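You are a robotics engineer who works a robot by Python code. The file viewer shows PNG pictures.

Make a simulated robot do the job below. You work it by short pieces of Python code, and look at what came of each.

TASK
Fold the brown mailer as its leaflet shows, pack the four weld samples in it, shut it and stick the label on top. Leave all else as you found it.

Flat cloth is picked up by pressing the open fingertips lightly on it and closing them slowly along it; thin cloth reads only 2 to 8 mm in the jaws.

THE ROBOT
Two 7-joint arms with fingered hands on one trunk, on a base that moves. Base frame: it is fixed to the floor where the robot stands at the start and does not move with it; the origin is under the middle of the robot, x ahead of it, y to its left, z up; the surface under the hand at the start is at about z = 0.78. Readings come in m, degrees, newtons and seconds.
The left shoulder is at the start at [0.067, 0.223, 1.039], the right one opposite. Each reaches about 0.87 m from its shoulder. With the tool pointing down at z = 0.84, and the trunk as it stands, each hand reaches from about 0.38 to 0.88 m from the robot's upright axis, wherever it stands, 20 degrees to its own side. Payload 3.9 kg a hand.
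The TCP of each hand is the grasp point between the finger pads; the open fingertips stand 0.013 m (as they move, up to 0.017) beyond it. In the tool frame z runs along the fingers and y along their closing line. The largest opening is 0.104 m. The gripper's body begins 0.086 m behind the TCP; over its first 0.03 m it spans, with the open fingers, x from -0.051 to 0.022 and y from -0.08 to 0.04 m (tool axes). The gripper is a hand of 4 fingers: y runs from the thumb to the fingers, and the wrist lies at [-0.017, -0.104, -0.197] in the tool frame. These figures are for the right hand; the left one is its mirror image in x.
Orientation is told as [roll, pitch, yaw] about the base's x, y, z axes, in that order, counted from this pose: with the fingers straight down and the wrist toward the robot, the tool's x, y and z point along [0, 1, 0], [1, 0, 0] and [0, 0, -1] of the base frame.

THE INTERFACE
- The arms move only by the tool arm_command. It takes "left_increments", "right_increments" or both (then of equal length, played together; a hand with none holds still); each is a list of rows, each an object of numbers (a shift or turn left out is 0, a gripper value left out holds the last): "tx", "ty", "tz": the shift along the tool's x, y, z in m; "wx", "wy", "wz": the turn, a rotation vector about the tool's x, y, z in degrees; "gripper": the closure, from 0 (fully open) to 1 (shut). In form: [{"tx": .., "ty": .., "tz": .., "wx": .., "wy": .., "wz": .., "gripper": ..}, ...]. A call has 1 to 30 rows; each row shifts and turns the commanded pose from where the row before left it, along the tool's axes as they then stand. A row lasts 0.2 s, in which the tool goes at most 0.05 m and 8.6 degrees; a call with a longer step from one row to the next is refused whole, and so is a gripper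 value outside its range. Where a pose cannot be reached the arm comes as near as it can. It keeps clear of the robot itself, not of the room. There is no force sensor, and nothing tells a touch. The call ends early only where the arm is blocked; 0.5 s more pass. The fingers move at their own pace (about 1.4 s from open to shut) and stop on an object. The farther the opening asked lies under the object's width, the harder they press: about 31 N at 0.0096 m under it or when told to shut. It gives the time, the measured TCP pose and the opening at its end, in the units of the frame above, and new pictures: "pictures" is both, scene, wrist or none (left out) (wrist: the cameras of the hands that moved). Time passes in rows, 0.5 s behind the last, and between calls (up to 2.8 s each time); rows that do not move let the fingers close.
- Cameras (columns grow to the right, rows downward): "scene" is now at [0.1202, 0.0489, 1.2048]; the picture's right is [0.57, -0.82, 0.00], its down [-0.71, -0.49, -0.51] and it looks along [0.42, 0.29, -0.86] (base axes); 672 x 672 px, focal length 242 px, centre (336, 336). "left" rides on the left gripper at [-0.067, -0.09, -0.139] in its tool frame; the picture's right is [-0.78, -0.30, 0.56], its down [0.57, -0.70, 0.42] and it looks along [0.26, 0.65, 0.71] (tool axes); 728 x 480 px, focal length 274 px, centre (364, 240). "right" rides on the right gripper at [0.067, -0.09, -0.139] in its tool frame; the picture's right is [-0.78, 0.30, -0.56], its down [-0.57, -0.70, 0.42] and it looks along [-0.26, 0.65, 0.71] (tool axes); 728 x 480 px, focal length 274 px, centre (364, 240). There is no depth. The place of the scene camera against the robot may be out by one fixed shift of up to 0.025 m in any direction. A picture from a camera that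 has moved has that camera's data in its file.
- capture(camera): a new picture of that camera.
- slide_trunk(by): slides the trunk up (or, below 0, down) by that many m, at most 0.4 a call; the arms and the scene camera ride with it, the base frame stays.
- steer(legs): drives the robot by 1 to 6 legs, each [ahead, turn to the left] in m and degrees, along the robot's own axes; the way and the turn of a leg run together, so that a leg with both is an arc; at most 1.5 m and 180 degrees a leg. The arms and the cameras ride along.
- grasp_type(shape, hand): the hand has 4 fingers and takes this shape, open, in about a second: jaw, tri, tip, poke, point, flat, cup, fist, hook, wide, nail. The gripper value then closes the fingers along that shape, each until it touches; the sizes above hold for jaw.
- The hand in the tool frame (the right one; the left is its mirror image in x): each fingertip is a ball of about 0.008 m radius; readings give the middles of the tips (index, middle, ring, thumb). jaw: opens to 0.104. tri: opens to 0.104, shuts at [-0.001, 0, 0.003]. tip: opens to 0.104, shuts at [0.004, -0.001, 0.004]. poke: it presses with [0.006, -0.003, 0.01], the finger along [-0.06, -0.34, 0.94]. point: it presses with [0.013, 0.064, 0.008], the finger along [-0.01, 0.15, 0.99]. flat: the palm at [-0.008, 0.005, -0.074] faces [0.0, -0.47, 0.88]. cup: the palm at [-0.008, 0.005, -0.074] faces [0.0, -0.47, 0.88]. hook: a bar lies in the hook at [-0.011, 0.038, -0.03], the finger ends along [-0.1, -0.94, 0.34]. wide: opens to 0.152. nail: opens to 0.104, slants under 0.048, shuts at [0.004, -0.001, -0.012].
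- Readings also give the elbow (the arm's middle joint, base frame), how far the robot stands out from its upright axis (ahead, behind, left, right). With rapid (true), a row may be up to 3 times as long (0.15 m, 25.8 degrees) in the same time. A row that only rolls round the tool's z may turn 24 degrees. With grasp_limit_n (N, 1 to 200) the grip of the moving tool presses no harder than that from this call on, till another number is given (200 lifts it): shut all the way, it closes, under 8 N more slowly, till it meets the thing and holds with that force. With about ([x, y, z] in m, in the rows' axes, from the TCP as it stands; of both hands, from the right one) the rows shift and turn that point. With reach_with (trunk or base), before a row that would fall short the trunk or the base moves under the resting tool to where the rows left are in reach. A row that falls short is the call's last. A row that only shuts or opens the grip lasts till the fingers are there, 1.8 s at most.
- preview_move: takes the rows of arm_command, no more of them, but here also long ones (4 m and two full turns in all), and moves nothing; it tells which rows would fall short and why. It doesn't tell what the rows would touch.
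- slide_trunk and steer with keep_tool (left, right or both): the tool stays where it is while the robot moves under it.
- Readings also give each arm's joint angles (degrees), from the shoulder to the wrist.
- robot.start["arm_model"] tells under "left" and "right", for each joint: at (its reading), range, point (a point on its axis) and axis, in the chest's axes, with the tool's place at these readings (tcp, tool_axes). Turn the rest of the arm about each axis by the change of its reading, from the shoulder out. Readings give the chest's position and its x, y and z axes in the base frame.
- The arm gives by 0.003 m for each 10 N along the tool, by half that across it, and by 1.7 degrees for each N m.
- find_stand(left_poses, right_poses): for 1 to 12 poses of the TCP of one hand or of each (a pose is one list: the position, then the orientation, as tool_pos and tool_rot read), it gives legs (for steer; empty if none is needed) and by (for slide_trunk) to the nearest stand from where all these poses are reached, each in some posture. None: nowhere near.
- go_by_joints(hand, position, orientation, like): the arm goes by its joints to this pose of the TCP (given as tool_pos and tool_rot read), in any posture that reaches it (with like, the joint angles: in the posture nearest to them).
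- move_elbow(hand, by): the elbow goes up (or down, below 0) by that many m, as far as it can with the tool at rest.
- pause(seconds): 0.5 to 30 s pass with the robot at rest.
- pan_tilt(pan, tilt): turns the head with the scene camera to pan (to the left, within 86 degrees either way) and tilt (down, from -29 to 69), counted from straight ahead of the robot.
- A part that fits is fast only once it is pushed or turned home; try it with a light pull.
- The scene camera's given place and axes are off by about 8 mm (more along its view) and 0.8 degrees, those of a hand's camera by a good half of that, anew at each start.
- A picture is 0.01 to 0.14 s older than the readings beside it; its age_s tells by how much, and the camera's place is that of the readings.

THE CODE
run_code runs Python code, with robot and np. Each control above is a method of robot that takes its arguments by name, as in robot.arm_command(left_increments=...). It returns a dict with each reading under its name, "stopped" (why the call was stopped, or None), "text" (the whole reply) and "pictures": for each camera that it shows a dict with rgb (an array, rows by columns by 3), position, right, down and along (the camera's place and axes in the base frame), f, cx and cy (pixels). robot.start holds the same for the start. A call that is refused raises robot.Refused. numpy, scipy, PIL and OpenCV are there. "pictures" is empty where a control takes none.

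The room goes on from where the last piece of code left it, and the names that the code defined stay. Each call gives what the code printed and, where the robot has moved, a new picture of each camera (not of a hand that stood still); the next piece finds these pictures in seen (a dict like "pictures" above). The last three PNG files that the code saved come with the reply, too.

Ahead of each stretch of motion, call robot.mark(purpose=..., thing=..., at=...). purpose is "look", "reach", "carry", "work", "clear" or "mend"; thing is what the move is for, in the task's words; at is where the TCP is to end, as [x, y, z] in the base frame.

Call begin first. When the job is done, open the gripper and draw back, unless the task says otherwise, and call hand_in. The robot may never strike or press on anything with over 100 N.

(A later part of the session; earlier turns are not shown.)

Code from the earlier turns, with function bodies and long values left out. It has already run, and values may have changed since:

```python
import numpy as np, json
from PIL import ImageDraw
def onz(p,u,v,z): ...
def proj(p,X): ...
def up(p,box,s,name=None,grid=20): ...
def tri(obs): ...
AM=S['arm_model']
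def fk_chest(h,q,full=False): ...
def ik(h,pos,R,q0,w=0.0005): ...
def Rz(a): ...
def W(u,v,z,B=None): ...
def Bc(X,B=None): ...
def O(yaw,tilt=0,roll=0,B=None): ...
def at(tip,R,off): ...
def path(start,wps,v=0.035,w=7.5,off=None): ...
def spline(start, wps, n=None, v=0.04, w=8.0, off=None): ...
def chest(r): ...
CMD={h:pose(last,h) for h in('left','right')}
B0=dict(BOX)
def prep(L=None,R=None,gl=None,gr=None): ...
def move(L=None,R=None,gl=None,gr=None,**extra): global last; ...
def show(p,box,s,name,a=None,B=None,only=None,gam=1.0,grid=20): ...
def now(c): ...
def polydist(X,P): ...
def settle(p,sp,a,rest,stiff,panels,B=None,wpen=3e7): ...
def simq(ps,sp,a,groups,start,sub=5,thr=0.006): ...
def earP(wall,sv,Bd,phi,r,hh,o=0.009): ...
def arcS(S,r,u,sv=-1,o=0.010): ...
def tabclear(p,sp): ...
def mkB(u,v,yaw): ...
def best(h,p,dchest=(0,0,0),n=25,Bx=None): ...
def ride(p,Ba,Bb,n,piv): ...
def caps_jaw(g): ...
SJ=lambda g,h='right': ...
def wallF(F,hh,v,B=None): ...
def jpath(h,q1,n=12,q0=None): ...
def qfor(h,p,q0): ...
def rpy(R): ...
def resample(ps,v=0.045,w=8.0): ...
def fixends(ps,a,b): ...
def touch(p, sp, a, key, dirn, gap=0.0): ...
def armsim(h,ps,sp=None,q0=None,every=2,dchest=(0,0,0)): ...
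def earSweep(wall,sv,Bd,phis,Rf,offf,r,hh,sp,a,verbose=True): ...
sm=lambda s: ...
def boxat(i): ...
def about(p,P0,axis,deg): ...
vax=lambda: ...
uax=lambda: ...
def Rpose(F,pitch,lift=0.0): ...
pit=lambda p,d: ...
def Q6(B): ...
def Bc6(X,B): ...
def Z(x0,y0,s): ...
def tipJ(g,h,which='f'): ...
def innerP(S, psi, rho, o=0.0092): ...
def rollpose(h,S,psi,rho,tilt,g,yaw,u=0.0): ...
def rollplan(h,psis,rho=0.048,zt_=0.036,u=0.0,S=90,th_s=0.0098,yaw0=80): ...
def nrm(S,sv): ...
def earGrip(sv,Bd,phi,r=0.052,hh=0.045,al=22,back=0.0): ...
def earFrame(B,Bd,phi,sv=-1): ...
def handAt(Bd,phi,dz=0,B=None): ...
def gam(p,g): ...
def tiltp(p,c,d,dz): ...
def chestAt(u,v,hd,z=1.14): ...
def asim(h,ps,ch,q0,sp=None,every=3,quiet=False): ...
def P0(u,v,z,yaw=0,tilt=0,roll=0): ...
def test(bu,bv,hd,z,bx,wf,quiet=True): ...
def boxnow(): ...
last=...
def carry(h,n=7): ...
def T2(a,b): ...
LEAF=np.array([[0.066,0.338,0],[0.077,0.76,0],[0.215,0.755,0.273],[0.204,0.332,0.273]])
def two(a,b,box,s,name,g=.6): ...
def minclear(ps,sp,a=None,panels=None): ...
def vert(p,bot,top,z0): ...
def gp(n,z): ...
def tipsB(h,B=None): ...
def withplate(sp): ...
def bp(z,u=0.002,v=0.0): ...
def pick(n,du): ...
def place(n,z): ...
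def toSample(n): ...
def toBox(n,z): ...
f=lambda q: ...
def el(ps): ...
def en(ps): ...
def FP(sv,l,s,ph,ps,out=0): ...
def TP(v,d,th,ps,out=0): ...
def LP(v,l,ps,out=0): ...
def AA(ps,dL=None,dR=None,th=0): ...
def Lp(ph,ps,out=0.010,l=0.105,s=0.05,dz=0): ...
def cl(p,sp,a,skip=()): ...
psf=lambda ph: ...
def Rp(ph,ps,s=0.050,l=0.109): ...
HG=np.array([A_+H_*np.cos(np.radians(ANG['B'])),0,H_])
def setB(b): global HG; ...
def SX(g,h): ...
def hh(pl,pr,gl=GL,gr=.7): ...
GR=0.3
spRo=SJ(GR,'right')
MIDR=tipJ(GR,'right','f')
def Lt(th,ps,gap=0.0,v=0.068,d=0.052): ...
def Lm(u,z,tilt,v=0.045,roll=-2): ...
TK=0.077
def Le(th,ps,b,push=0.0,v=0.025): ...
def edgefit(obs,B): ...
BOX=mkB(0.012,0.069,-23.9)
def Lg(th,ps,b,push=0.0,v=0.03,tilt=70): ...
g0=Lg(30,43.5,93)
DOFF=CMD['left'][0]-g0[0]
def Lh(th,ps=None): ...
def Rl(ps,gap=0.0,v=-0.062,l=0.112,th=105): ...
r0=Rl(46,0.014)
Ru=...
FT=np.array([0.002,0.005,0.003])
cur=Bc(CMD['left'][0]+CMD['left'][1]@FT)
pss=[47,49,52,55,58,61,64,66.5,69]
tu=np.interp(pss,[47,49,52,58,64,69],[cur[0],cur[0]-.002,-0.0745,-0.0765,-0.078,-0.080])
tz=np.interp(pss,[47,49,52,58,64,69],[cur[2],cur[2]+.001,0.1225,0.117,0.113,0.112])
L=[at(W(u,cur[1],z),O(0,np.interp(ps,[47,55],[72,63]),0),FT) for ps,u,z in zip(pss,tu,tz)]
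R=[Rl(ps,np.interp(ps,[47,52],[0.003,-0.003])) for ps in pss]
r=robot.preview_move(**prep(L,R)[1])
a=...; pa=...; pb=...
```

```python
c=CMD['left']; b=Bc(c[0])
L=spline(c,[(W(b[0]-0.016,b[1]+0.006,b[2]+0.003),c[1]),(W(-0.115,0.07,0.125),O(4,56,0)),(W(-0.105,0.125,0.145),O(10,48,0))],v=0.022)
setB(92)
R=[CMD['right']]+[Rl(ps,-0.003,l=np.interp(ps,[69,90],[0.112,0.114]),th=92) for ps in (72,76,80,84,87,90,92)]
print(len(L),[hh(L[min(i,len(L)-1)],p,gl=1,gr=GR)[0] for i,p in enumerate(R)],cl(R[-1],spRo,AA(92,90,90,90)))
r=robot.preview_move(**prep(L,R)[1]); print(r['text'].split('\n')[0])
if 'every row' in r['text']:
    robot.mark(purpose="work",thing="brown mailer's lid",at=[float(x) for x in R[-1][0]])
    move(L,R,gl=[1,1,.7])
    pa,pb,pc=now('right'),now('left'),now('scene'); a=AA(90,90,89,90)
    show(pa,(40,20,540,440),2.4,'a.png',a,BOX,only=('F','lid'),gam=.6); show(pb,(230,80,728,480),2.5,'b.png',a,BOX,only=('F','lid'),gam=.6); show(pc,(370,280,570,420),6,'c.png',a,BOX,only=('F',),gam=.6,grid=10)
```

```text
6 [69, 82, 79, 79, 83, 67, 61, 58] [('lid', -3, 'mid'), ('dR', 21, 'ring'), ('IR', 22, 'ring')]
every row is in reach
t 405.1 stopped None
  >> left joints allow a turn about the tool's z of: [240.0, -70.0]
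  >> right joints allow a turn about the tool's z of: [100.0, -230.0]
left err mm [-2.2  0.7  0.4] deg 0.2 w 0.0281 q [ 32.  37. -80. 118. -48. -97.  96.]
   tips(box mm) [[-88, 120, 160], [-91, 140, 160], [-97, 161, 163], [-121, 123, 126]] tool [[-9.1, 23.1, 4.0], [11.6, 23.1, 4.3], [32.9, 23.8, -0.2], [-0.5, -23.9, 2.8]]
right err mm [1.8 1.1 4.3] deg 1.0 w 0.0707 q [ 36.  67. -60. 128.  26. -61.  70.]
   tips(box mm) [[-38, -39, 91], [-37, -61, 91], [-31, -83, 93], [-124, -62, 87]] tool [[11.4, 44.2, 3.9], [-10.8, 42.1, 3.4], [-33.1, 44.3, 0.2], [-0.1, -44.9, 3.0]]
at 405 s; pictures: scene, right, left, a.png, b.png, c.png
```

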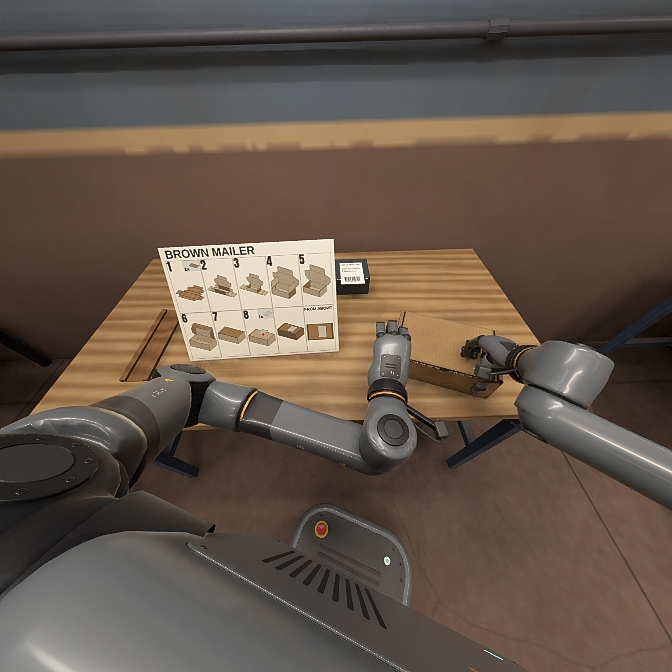

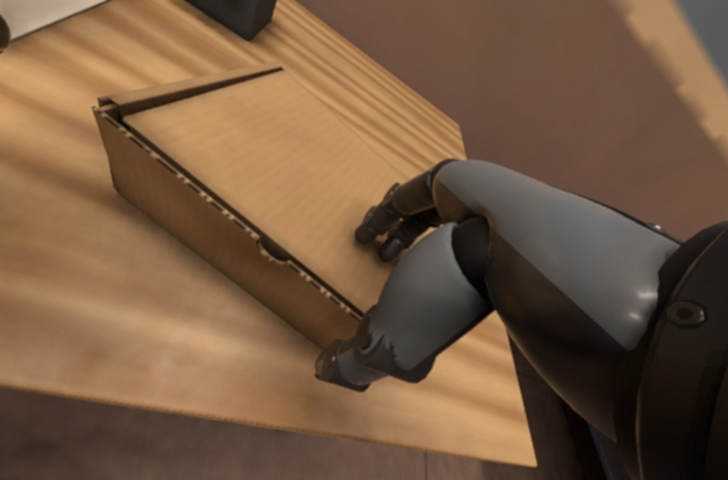

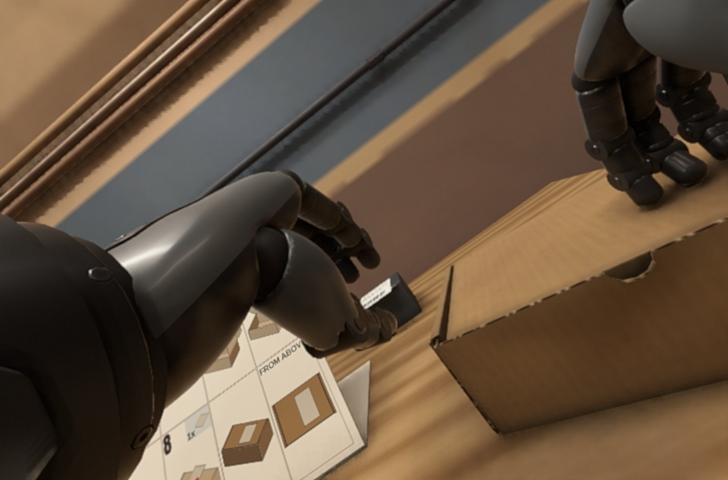

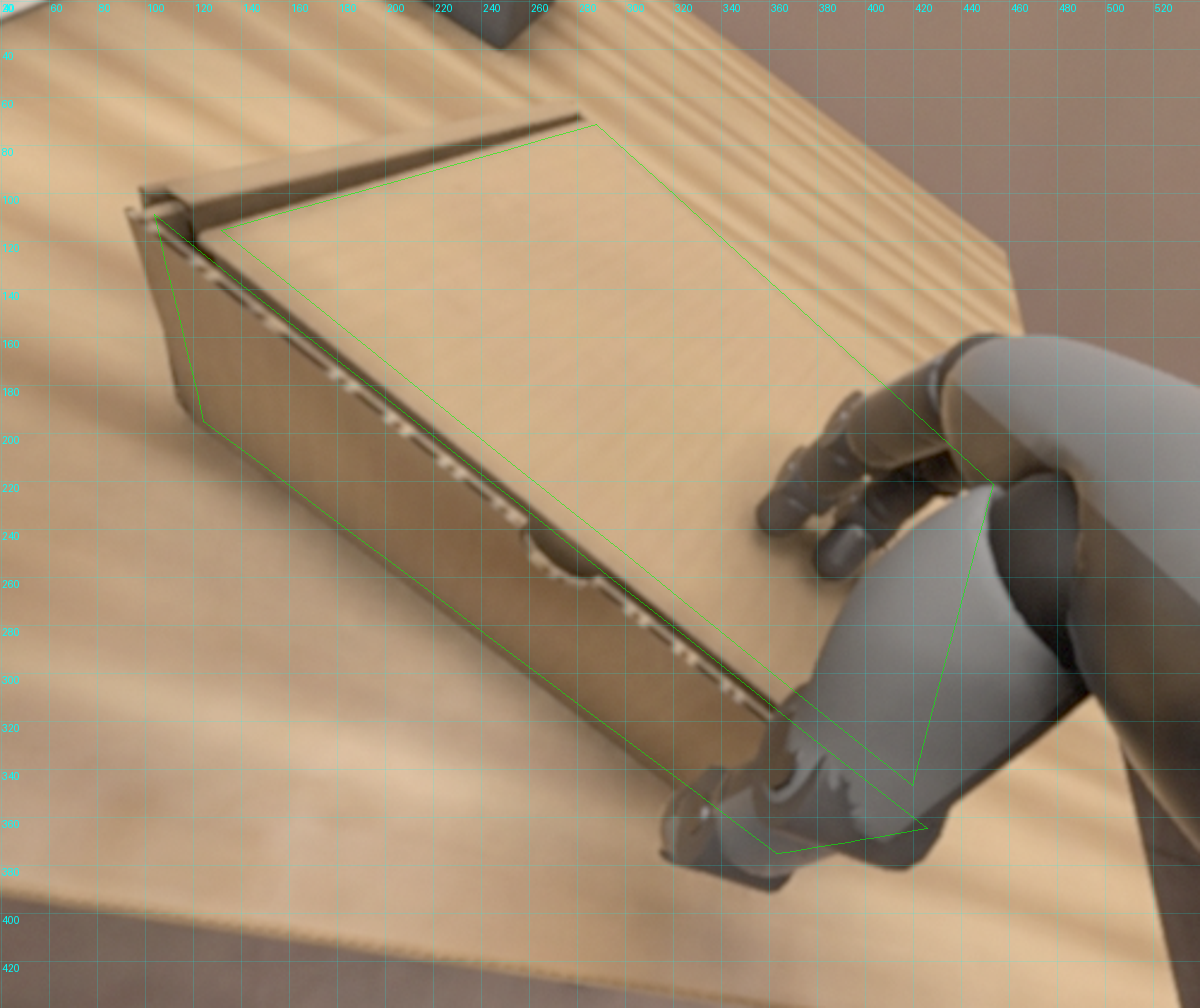

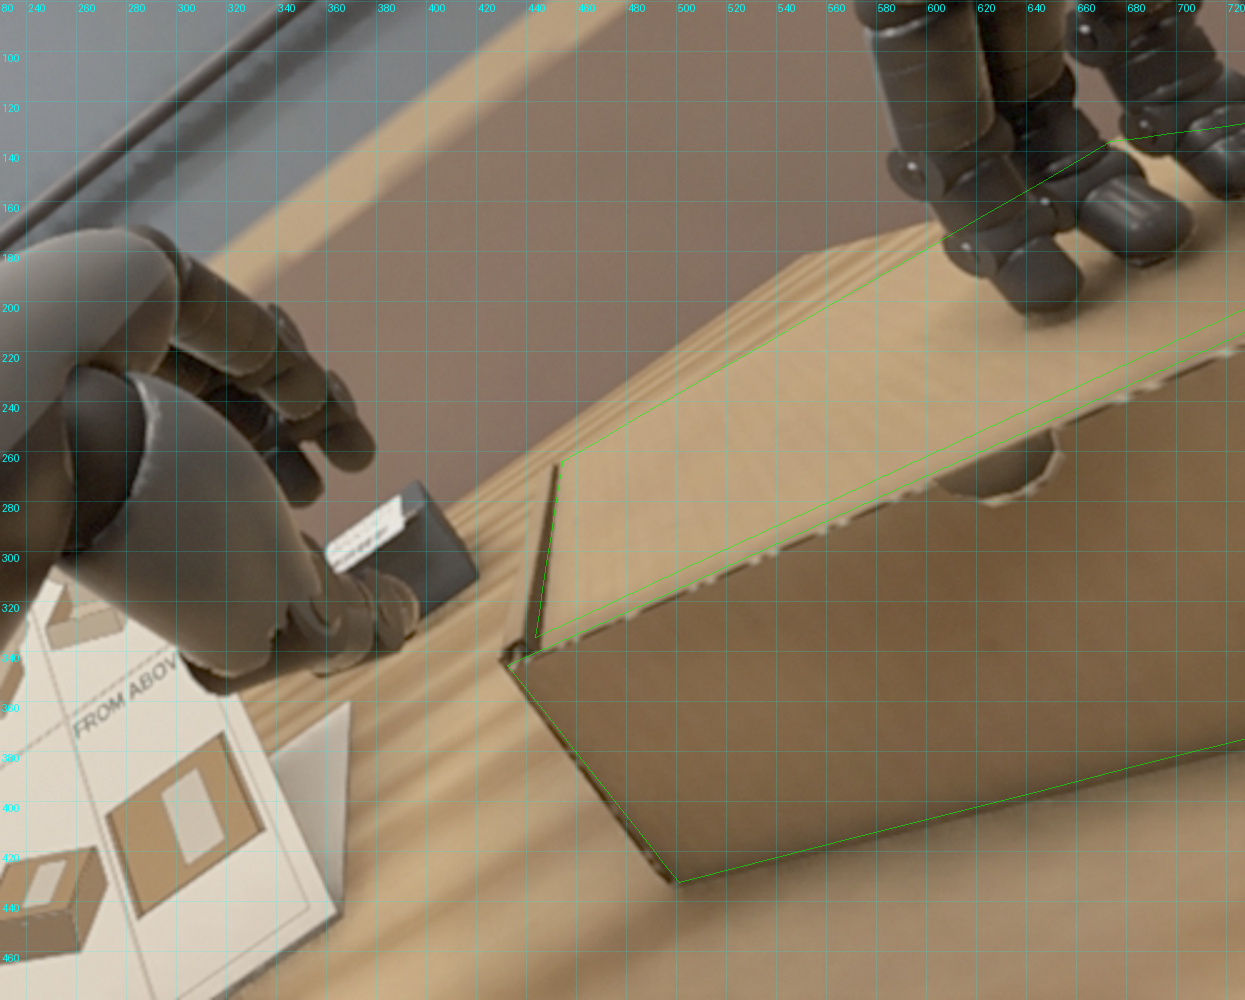

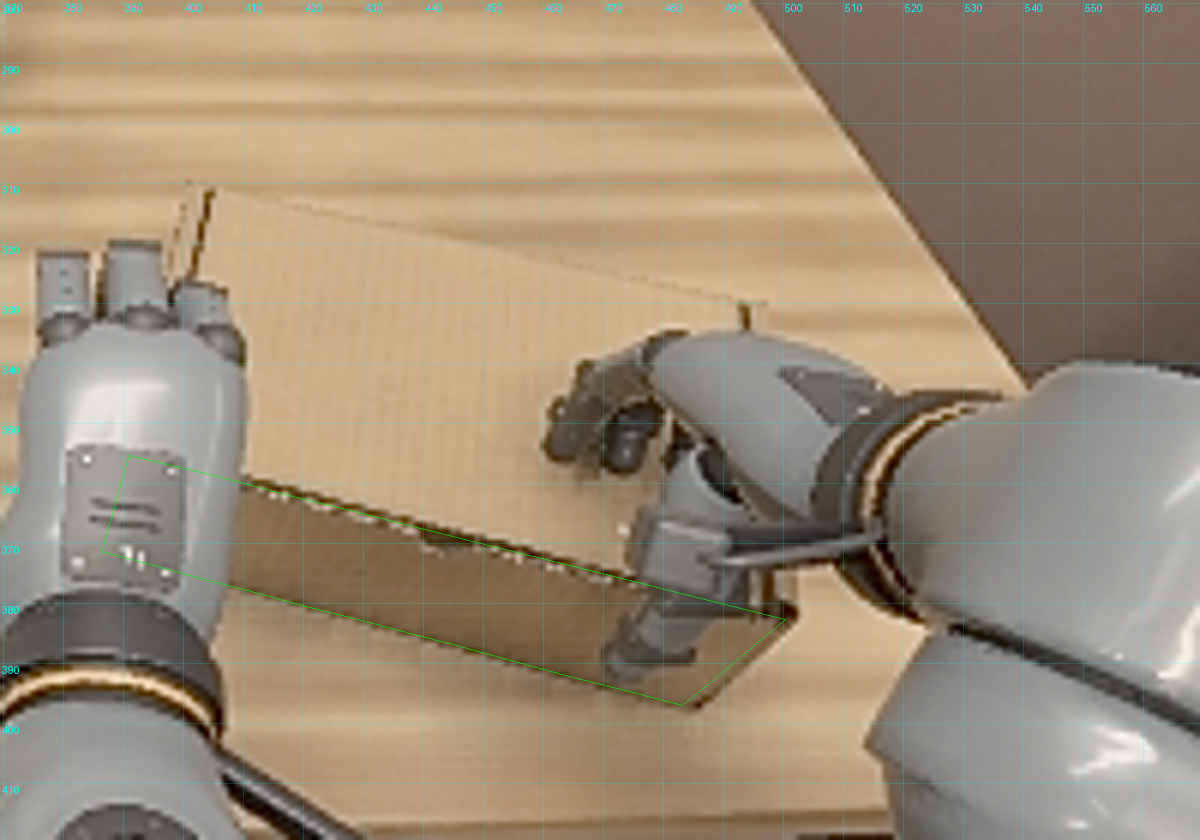

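```python
pS=now('scene'); pb=now('left'); pr=now('right')
from PIL import Image
Image.fromarray(pS['rgb']).resize((1344,1344),Image.LANCZOS).save('s.png')
Image.fromarray(pb['rgb']).resize((1456,960),Image.LANCZOS).save('l.png')
Image.fromarray(pr['rgb']).resize((1456,960),Image.LANCZOS).save('r.png')
print(last['text'])
```

```text
t: 405.1
left_tool_pos: [0.2441, 0.403, 0.9264]
left_tool_rot: [0.0, -48.2, 2.7]
left_gripper_width: 0.0281
left_shape: jaw
left_fingertips: [[-0.0091, 0.0231, 0.004], [0.0116, 0.0231, 0.0043], [0.0329, 0.0238, -0.0002], [-0.0005, -0.0239, 0.0028]]
left_joint angles: [31.8, 37.2, -79.5, 117.6, -47.6, -97.3, 96.2]
left_elbow: [0.0362, 0.7513, 0.9758]
right_tool_pos: [0.2485, 0.219, 0.8733]
right_tool_rot: [3.1, -3.0, 0.6]
right_gripper_width: 0.0707
right_shape: jaw
right_fingertips: [[0.0114, 0.0442, 0.0039], [-0.0108, 0.0421, 0.0034], [-0.0331, 0.0443, 0.0002], [-0.0001, -0.0449, 0.003]]
right_joint angles: [36.0, 66.8, -60.2, 127.9, 25.9, -60.6, 70.4]
right_elbow: [-0.1086, -0.0556, 1.0914]
left joints allow a turn about the tool's z of: [240.0, -70.0]
right joints allow a turn about the tool's z of: [100.0, -230.0]
trunk travel left (down, up): [-0.631, 0.309]
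robot x, y, heading: [-0.2523, 0.433, -8.9]
stands out: [0.601, 0.241, 0.421, 0.529]
chest position: [-0.2504, 0.4334, 1.1776]
chest axes: [[0.9879, -0.1551, 0.0007], [0.1551, 0.9879, -0.0002], [-0.0007, 0.0003, 1.0]]
head pan, tilt: [20.0, 49.9]
at 405 s; pictures: s.png, l.png, r.png
```

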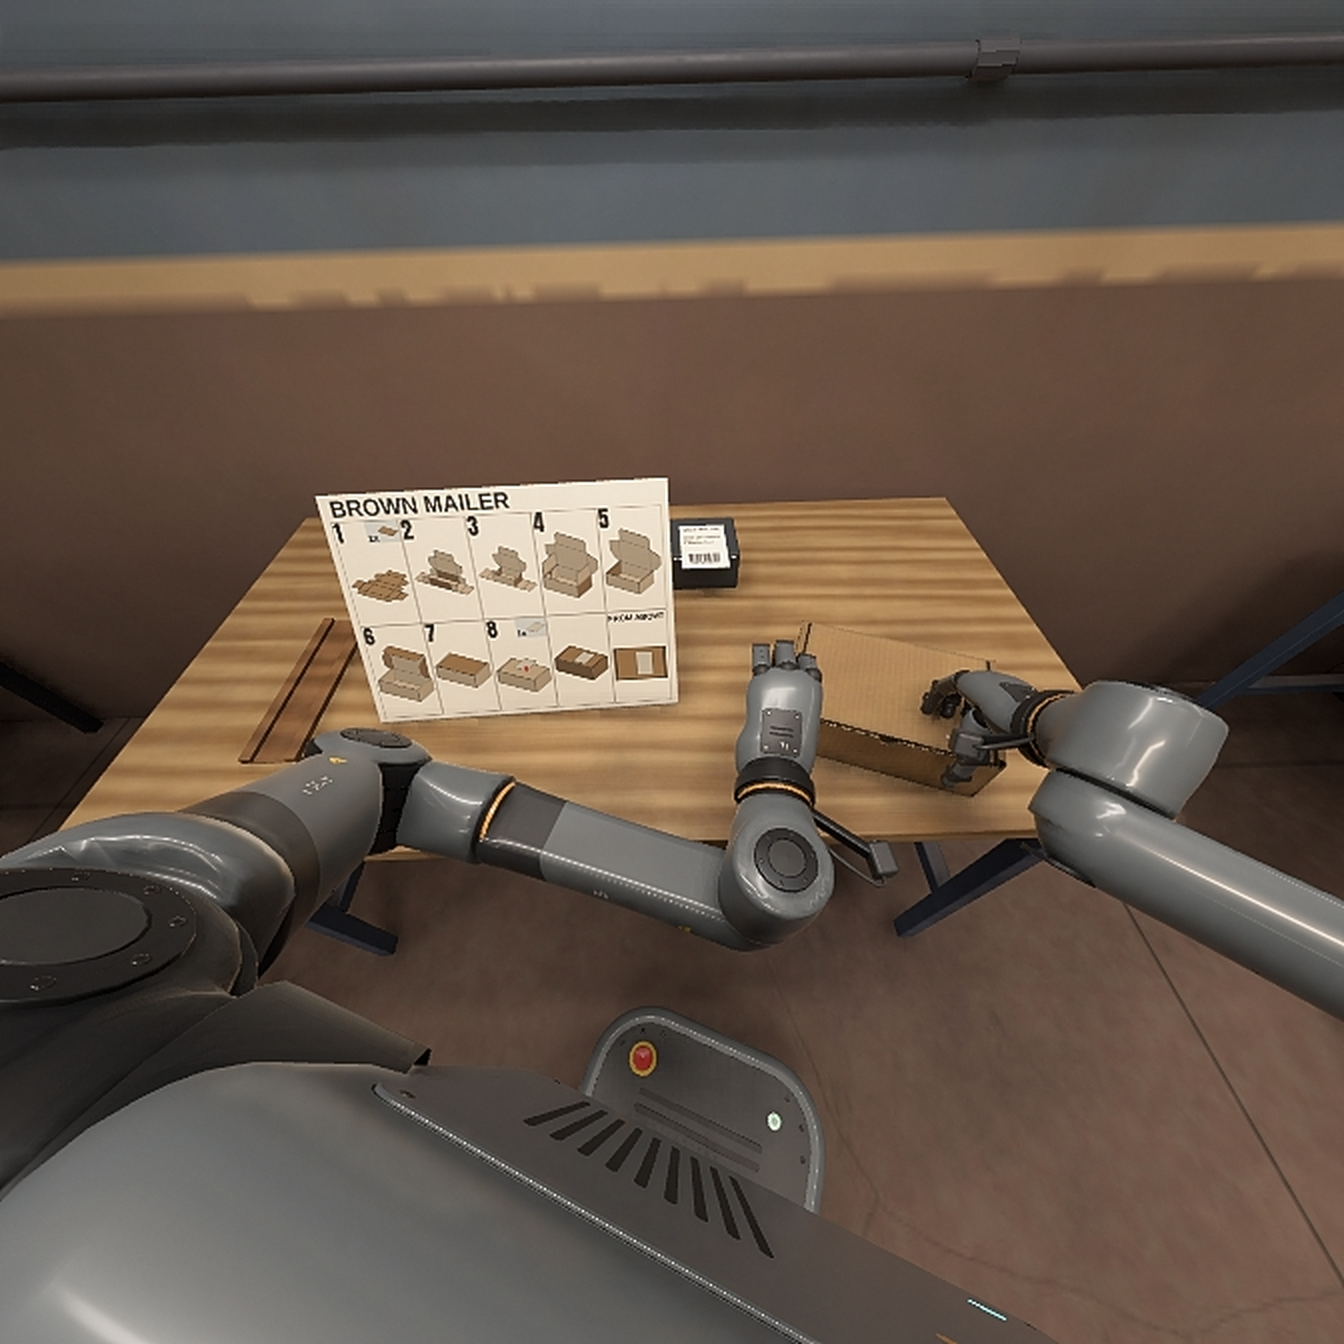

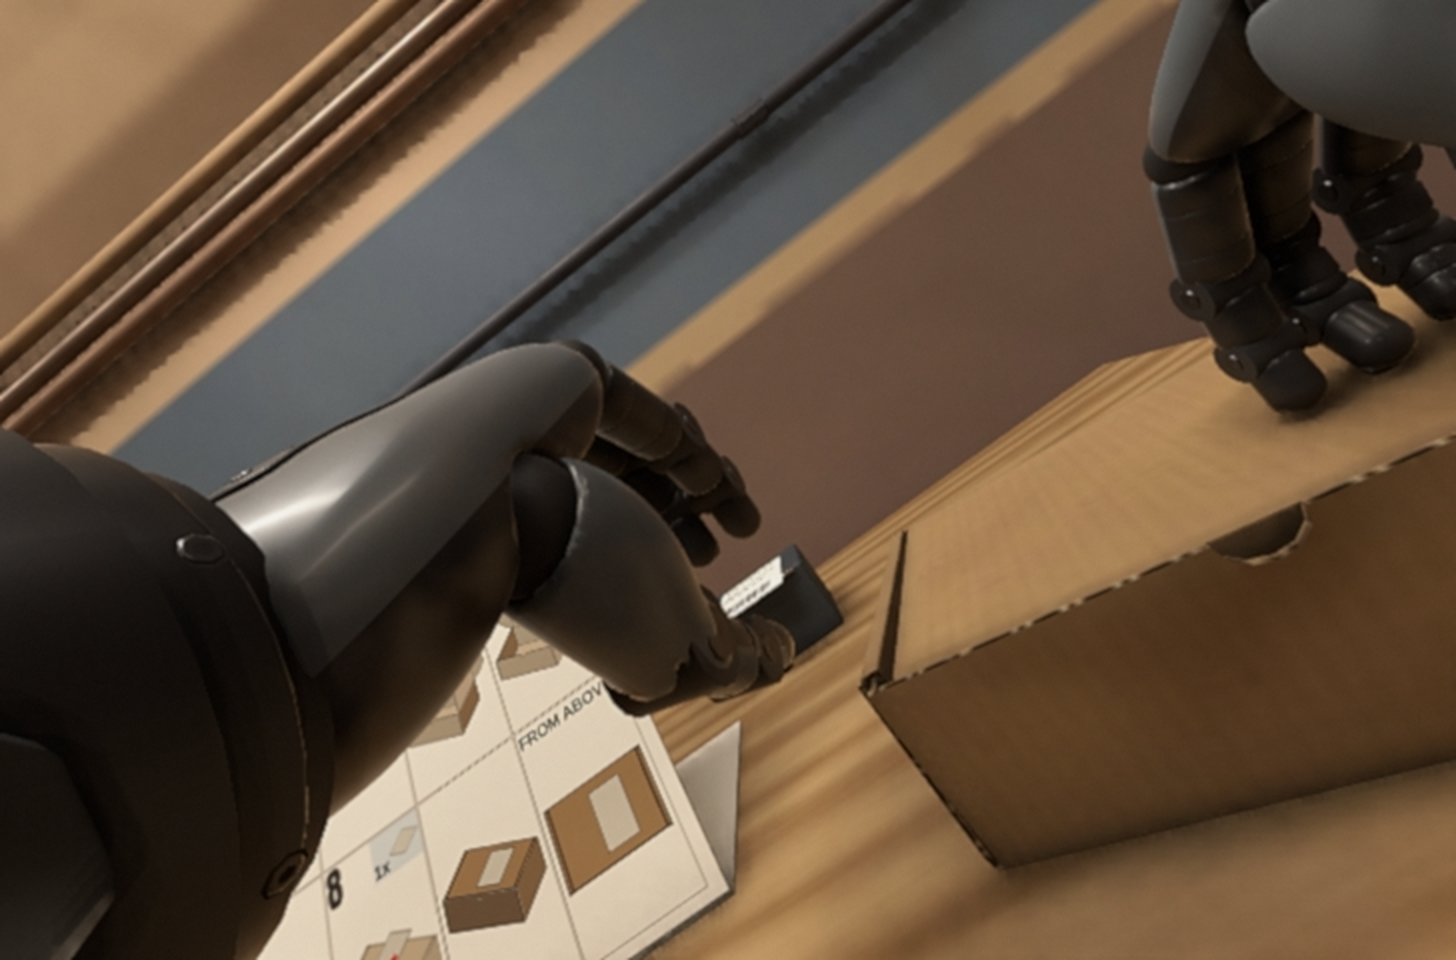

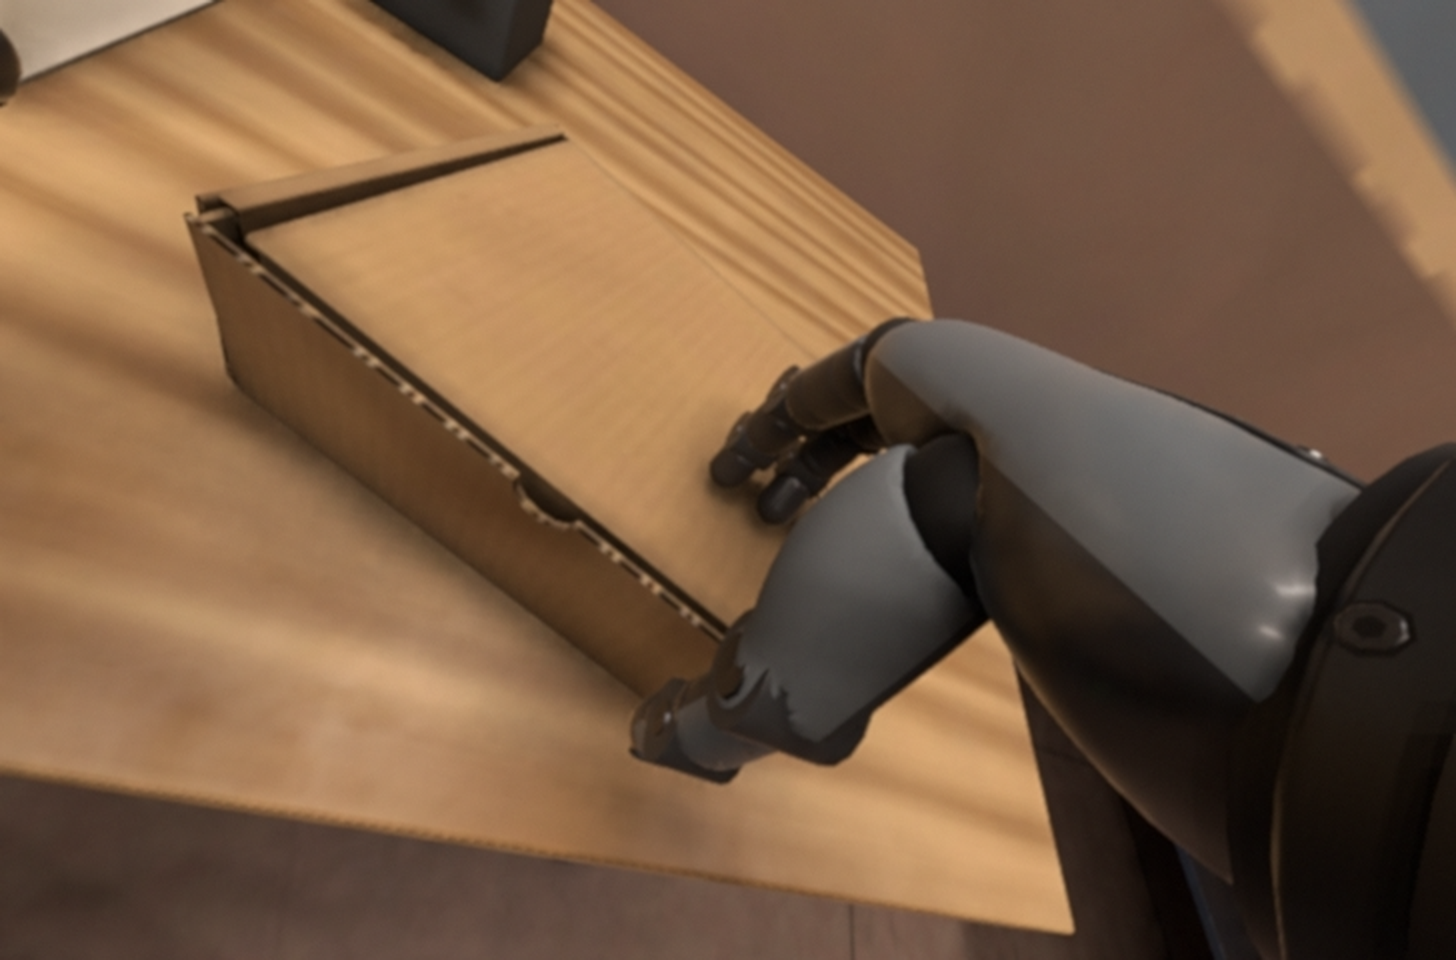

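```python
def G(p,g=0.6):
    q=dict(p); q['rgb']=(255*(p['rgb']/255.)**g).astype(np.uint8); return q
up(G(pS),(325,250,385,305),18,'a.png',5)
up(G(pb),(345,260,435,335),13,'b.png',5)
up(G(pr),(170,0,300,60),9,'c.png',10)
```

```text
at 405 s; pictures: a.png, b.png, c.png
```

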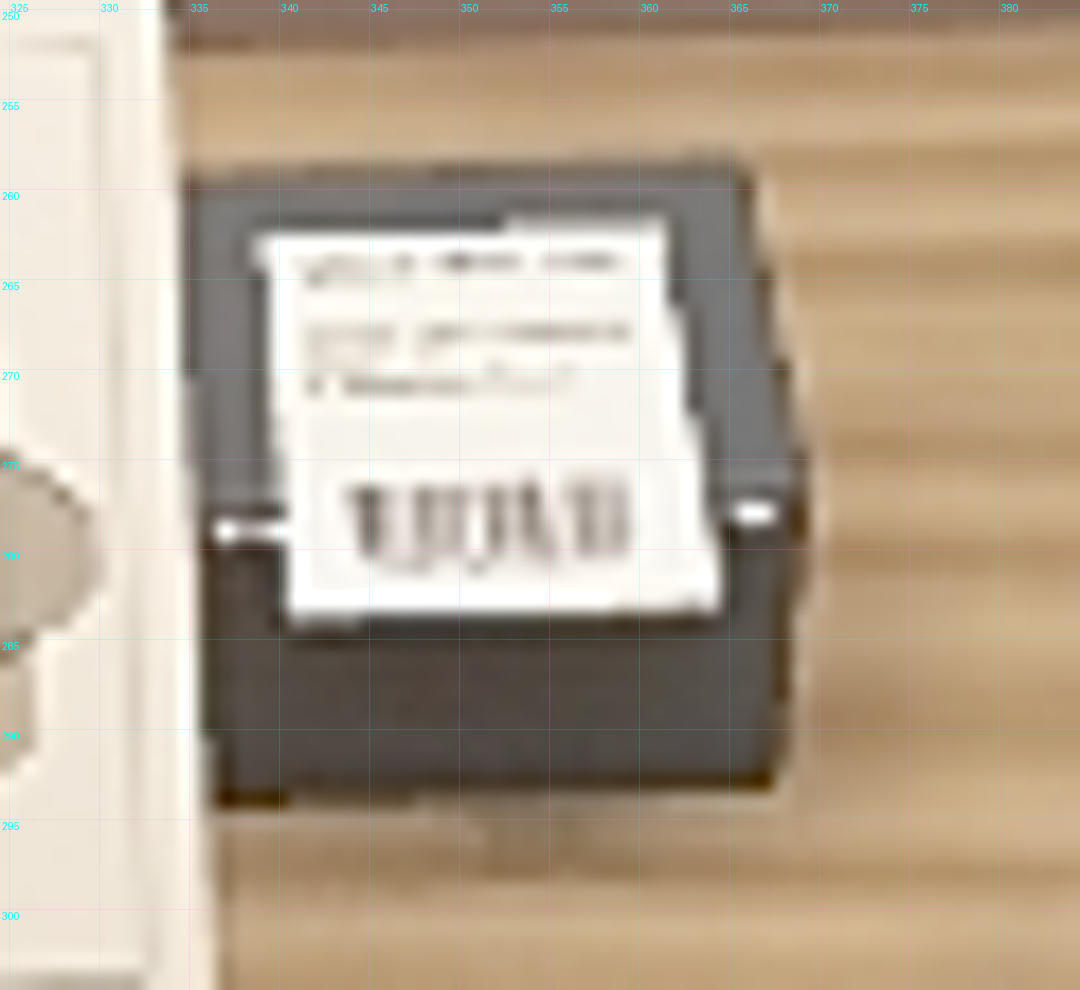

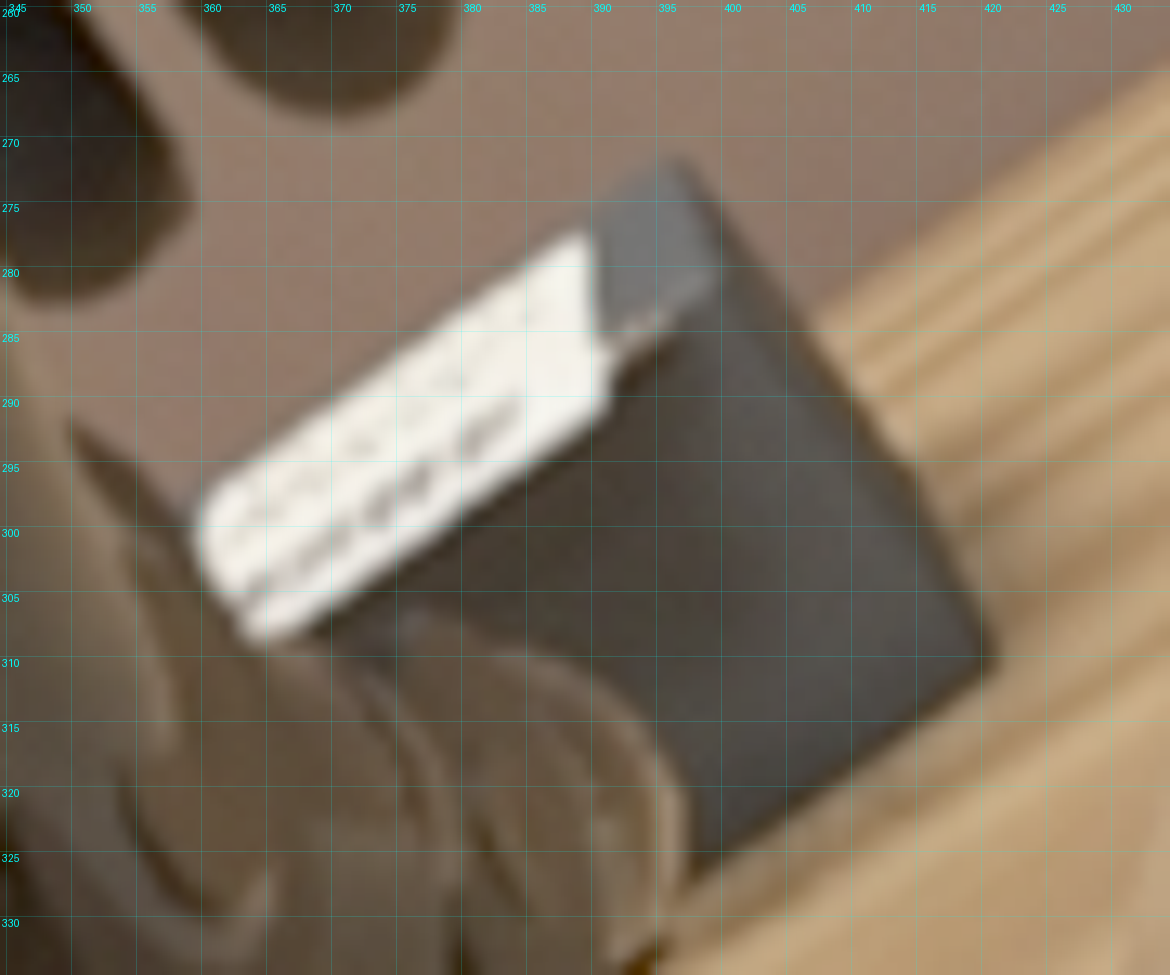

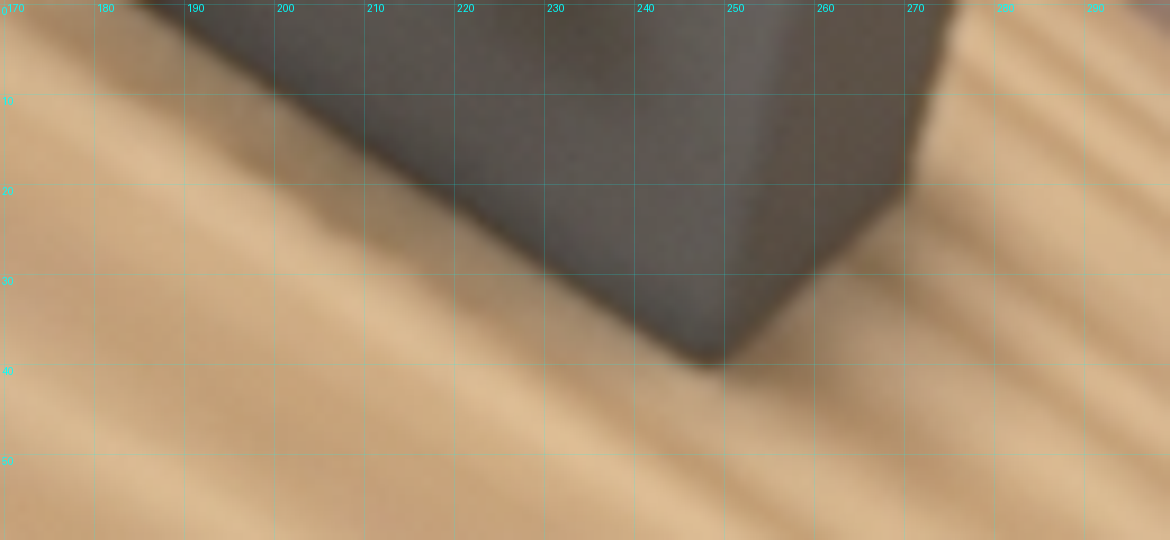

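```python
for nm,obs in dict(nearR=[(pS,364.6,283.2),(pb,391.5,290.8)],farR=[(pS,361.5,261.5),(pb,390,276.7)],footFR=[(pS,367.7,293.3),(pb,421.5,311),(pr,249,41)],topFR=[(pS,369.7,277),(pb,401,281)],topBR=[(pS,366,258),(pb,397,271.3)]).items():
    X,e=tri(obs); print(nm,np.round(Bc(X,B0),4),e)
zt_=W(0,0,-0.002,B0)[2]
for nm,p,u,v in [('FR',pS,367.7,293.3),('FL',pS,336,294.6),('FR',pb,421.5,311),('F',pb,398,327),('FR',pr,249,41),('BR',pr,271,21.5),('F',pr,184,0)]:
    print(nm,np.round(Bc(onz(p,u,v,zt_),B0),4))
for z in (0.065,0.07,0.075,0.08):
    zz=W(0,0,z,B0)[2]
    print(z,[np.round(Bc(onz(pS,u,v,zz),B0)[:2],3).tolist() for u,v in [(338.7,262.4),(361.5,261.5),(364.6,283.2),(340.5,284),(336.5,279),(367.7,278)]],np.round(Bc(onz(pb,391.5,290.8,zz),B0),3))
```

```text
nearR [0.2709 0.2304 0.0752] [array([-0.5,  0.3]), array([ 0.5, -1. ])]
farR [0.3858 0.2215 0.0789] [array([-0.5,  0.3]), array([ 0.4, -0.8])]
footFR [0.3017 0.2089 0.0046] [array([-0.6,  0.4]), array([ 0.9, -1. ]), array([-0.2, -0.7])]
topFR [0.3044 0.2071 0.0726] [array([-0.5,  0.2]), array([ 0.4, -0.8])]
topBR [0.4095 0.2016 0.0758] [array([-0.6,  0.3]), array([ 0.5, -1. ])]
FR [ 0.311   0.2045 -0.002 ]
FL [ 0.3171  0.3173 -0.002 ]
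FR [ 0.3205  0.2117 -0.002 ]
F [ 0.3263  0.268  -0.002 ]
FR [ 0.3137  0.2105 -0.002 ]
BR [ 0.4169  0.2025 -0.002 ]
F [ 0.3141  0.2974 -0.002 ]
0.065 [[0.412, 0.297], [0.408, 0.215], [0.285, 0.225], [0.29, 0.304], [0.318, 0.315], [0.311, 0.21]] [0.317 0.235 0.065]
0.07 [[0.405, 0.298], [0.4, 0.217], [0.279, 0.227], [0.284, 0.305], [0.311, 0.315], [0.304, 0.212]] [0.292 0.233 0.07 ]
0.075 [[0.397, 0.299], [0.393, 0.218], [0.273, 0.228], [0.278, 0.306], [0.305, 0.316], [0.298, 0.214]] [0.267 0.232 0.075]
0.08 [[0.39, 0.299], [0.386, 0.22], [0.266, 0.23], [0.271, 0.306], [0.298, 0.316], [0.291, 0.215]] [0.242 0.231 0.08 ]
at 405 s; pictures: none, as the robot has not moved
```

```python
def armgeo(h,q,r=None):
    cp,cR=chest(r or last); o=fk_chest(h,q,True); pts=o[2]@cR.T+cp
    return pts
im=Image.fromarray(pS['rgb']).resize((1344,1344),Image.LANCZOS); d=ImageDraw.Draw(im)
def housing(h,q,rad=0.045,hl=0.066):
    cp,cR=chest(last); o=fk_chest(h,np.array(q,float),True); pts=o[2]@cR.T+cp
    f=pts[5]-pts[4]; 
    if np.linalg.norm(f)<0.01: f=pts[5]-pts[3]
    f/=np.linalg.norm(f)
    Rt=cR@o[1]; hd=Rt@np.array([0,0.6,0.8]); 
    return pts,f,Rt
for h in('left','right'):
    print(h,np.round(AM[h]['axis'],2).tolist(),np.round(AM[h]['point'],3).tolist(), np.round(np.array(AM[h]['tool_axes'])@np.array(AM[h]['axis'])[6],2))
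```

```text
left [[0.0, -0.96, -0.3], [0.99, 0.04, -0.13], [0.13, -0.63, 0.76], [0.58, -0.58, -0.58], [-0.67, 0.06, -0.74], [-0.05, -1.0, -0.04], [-0.6, 0.0, 0.8]] [[0.07, 0.153, 0.0], [0.067, 0.223, 0.0], [0.056, 0.278, -0.066], [0.054, 0.421, -0.212], [0.141, 0.439, -0.142], [0.3, 0.487, 0.031], [0.333, 0.487, -0.013]] [ 0.  -0.6 -0.8]
right [[0.0, -0.96, 0.3], [0.06, -0.29, -0.95], [0.92, -0.36, 0.17], [-0.22, -0.1, 0.97], [0.15, 0.98, 0.14], [-0.78, 0.2, -0.59], [0.6, 0.0, -0.8]] [[0.07, -0.154, 0.0], [0.09, -0.217, 0.021], [0.17, -0.248, 0.036], [0.366, -0.292, 0.075], [0.411, -0.19, 0.096], [0.396, 0.049, 0.092], [0.429, 0.049, 0.048]] [0.  0.6 0.8]
at 405 s; pictures: none, as the robot has not moved
```

```python
def wristpts(h,q,rad=0.043,hl=0.062):
    cp,cR=chest(last); o=fk_chest(h,np.array(q,float),True); pts=o[2]@cR.T+cp; ax=o[3]@cR.T
    a=ax[5]; f=ax[4]; b=np.cross(a,f); th=np.linspace(0,2*np.pi,24,endpoint=False)
    ring=np.outer(np.cos(th),f)+np.outer(np.sin(th),b)
    H=np.vstack([pts[5]+a*s+rad*ring for s in(-hl,-hl/2,0,hl/2,hl)])
    e=pts[4]; ring2=np.outer(np.cos(th),a)+np.outer(np.sin(th),b)
    F=np.vstack([pts[5]+(e-pts[5])*s+0.045*ring2 for s in np.linspace(0.15,1.1,8)])
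    return H,F,pts
im=Image.fromarray(pS['rgb']).resize((1344,1344),Image.LANCZOS); d=ImageDraw.Draw(im)
for h in('left','right'):
    H,F,pts=wristpts(h,last[h+'_joint angles'])
    for X,c in((H,'red'),(F,'cyan')):
        for u,v in proj(pS,X)*2+1: d.ellipse([u-1.5,v-1.5,u+1.5,v+1.5],fill=c)
im.crop((300,560,1344,1100)).resize((1566,810)).save('a.png')
```

```text
at 405 s; pictures: a.png
```

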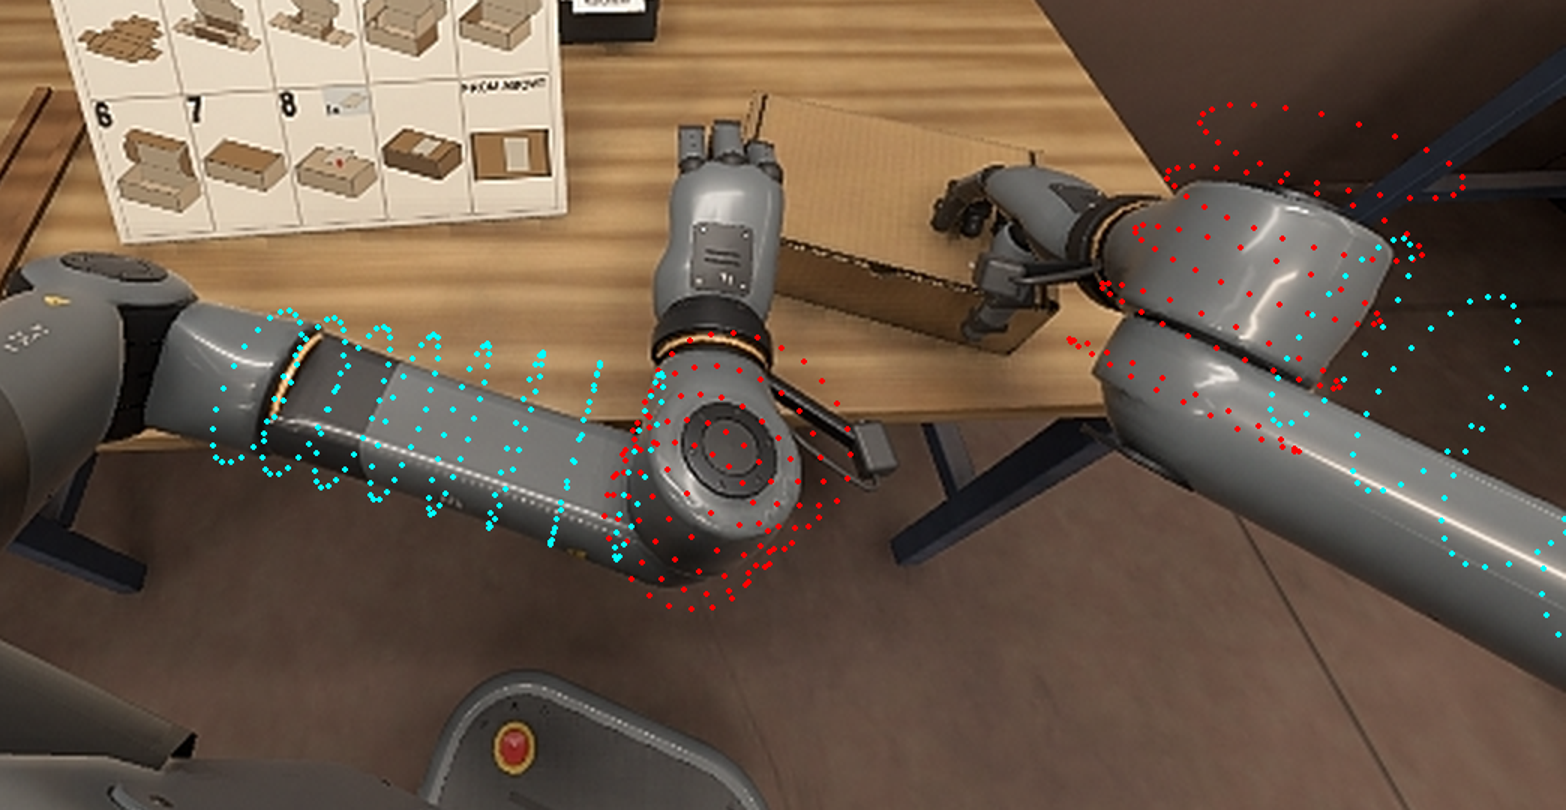

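```python
def wristpts(h,q,rad=0.038):
    cp,cR=chest(last); o=fk_chest(h,np.array(q,float),True); pts=o[2]@cR.T+cp; ax=o[3]@cR.T
    a=ax[5]*SG[h]; f=ax[4]; b=np.cross(a,f); th=np.linspace(0,2*np.pi,24,endpoint=False)
    ring=np.outer(np.cos(th),f)+np.outer(np.sin(th),b)
    H=np.vstack([pts[5]+a*s+rad*ring for s in(-0.036,0,0.03,0.055,0.08)]+[pts[5]+a*0.085+0.025*ring])
    e=pts[4]; ring2=np.outer(np.cos(th),a)+np.outer(np.sin(th),b)
    F=np.vstack([pts[5]+(e-pts[5])*s+a*o_+r_*ring2 for s,o_,r_ in[(0.15,.055,.03),(0.3,.053,.03),(0.45,.045,.032),(0.6,.033,.036),(0.75,.018,.04),(0.9,.005,.042),(1.05,0,.042)]])
    return H,F,pts
SG={'left':1,'right':1}
for h in SG:
    cp,cR=chest(last); o=fk_chest(h,np.array(last[h+'_joint angles']),True); a=(o[3]@cR.T)[5]; print(h,np.round(a,2))
    SG[h]=-np.sign(a[2]) if h=='left' else -np.sign(a[2])
im=Image.fromarray(pS['rgb']).resize((1344,1344),Image.LANCZOS); d=ImageDraw.Draw(im)
for h in('left','right'):
    H,F,pts=wristpts(h,last[h+'_joint angles'])
    for X,c in((H,'red'),(F,'cyan')):
        for u,v in proj(pS,X)*2+1: d.ellipse([u-1.5,v-1.5,u+1.5,v+1.5],fill=c)
im.crop((300,560,1344,1100)).resize((1566,810)).save('a.png')
def boxd(X,lo=(-0.088,-0.128,0),hi=(0.085,0.128,0.087),B=None):
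    Y=Bc(X,B); lo=np.array(lo); hi=np.array(hi); q=np.maximum(lo-Y,Y-hi)
    return np.linalg.norm(np.maximum(q,0),axis=-1)+np.minimum(q.max(-1),0)
DSP=mkB(0.316,0.264,-3.7)   # origin: middle of the dispenser's front foot
def full(h,ps,g,q0=None,every=1,quiet=False):
    cp,cR=chest(last); q=np.array(last[h+'_joint angles'] if q0 is None else q0,float); rg=np.array(AM[h]['range'],float); out=[]
    for i,p in enumerate(ps):
        gg=g[min(i,len(g)-1)] if hasattr(g,'__len__') else g
        sp=SX(gg,h); q,e,er=ik(h,cR.T@(p[0]-cp),cR.T@p[1],q); H,F,pts=wristpts(h,q); A=np.vstack([H,F]); X=p[0]+sp[0]@p[1].T
        f=lambda v:int(round(v*1000))
        db=boxd(X)-sp[1]; dl=polydist(Bc(X,B0),LEAF)-sp[1]; dd=boxd(X,(0,-.056,0),(.105,.056,.07),DSP)-sp[1]
        s=f"{i} q{np.round(q).astype(int).tolist()} e{e:.3f} mg{round(np.minimum(q-rg[:,0],rg[:,1]-q).min())} arm: box {f(boxd(A).min())} leaf {f(polydist(Bc(A,B0),LEAF).min())} tab {f(Bc(A,B0)[:,2].min())} | hand: box {f(db.min())} {sp[2][db.argmin()]} leaf {f(dl.min())} {sp[2][dl.argmin()]} disp {f(dd.min())} tab {f((Bc(X,B0)[:,2]-sp[1]).min())}"
        if not quiet and(i%every==0 or i==len(ps)-1): print(s)
    return q
def PD(u,v,z,yaw=0,tilt=0,roll=0): return (W(u,v,z,DSP),O(yaw,tilt,roll,DSP))
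for yaw in(0,5,10):
  for t in(45,50,54,58):
    ps=path(CMD['left'],[PD(-0.016,0.006,0.07,yaw,t)]); q=full('left',ps[:-1],.7,quiet=True); print(yaw,t,end=' '); full('left',ps[-1:],.7,q)
```

```text
left [-0.09  0.1  -0.99]
right [ 0.73 -0.36  0.59]
0 45 0 q[46, 36, -70, 62, -31, -57, 116] e0.000 mg56 arm: box 87 leaf 0 tab 47 | hand: box 28 cam leaf -3 flange disp 6 tab 43
0 50 0 q[46, 35, -72, 59, -37, -59, 123] e0.000 mg49 arm: box 75 leaf 2 tab 29 | hand: box 23 cam leaf -4 flange disp 7 tab 42
0 54 0 q[47, 34, -74, 56, -42, -61, 127] e0.000 mg45 arm: box 65 leaf 0 tab 14 | hand: box 23 cam leaf -5 flange disp 9 tab 41
0 58 0 q[47, 32, -75, 52, -46, -63, 132] e0.000 mg40 arm: box 61 leaf 0 tab 1 | hand: box 23 cam leaf -7 flange disp 10 tab 38
5 45 0 q[47, 33, -69, 59, -29, -62, 115] e0.000 mg53 arm: box 72 leaf 3 tab 47 | hand: box 17 cam leaf 13 flange disp 6 tab 43
5 50 0 q[47, 32, -71, 56, -35, -64, 120] e0.000 mg51 arm: box 63 leaf 1 tab 28 | hand: box 11 cam leaf 12 flange disp 7 tab 42
5 54 0 q[47, 30, -73, 53, -39, -65, 125] e0.000 mg47 arm: box 50 leaf 1 tab 14 | hand: box 11 cam leaf 12 flange disp 9 tab 41
5 58 0 q[47, 29, -75, 49, -43, -67, 129] e0.000 mg43 arm: box 43 leaf 0 tab 0 | hand: box 11 cam leaf 11 flange disp 10 tab 38
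10 45 0 q[48, 29, -68, 56, -28, -67, 114] e0.000 mg48 arm: box 54 leaf 13 tab 47 | hand: box 8 cam leaf 28 flange disp 6 tab 43
10 50 0 q[48, 28, -70, 52, -33, -68, 119] e0.000 mg47 arm: box 46 leaf 6 tab 28 | hand: box 1 cam leaf 29 flange disp 7 tab 42
10 54 0 q[48, 26, -72, 49, -37, -69, 123] e0.000 mg46 arm: box 37 leaf 4 tab 13 | hand: box 0 cam leaf 29 flange disp 9 tab 41
10 58 0 q[48, 25, -74, 45, -40, -71, 127] e0.000 mg43 arm: box 26 leaf 1 tab -1 | hand: box 0 cam leaf 28 flange disp 10 tab 38
at 405 s; pictures: a.png
```

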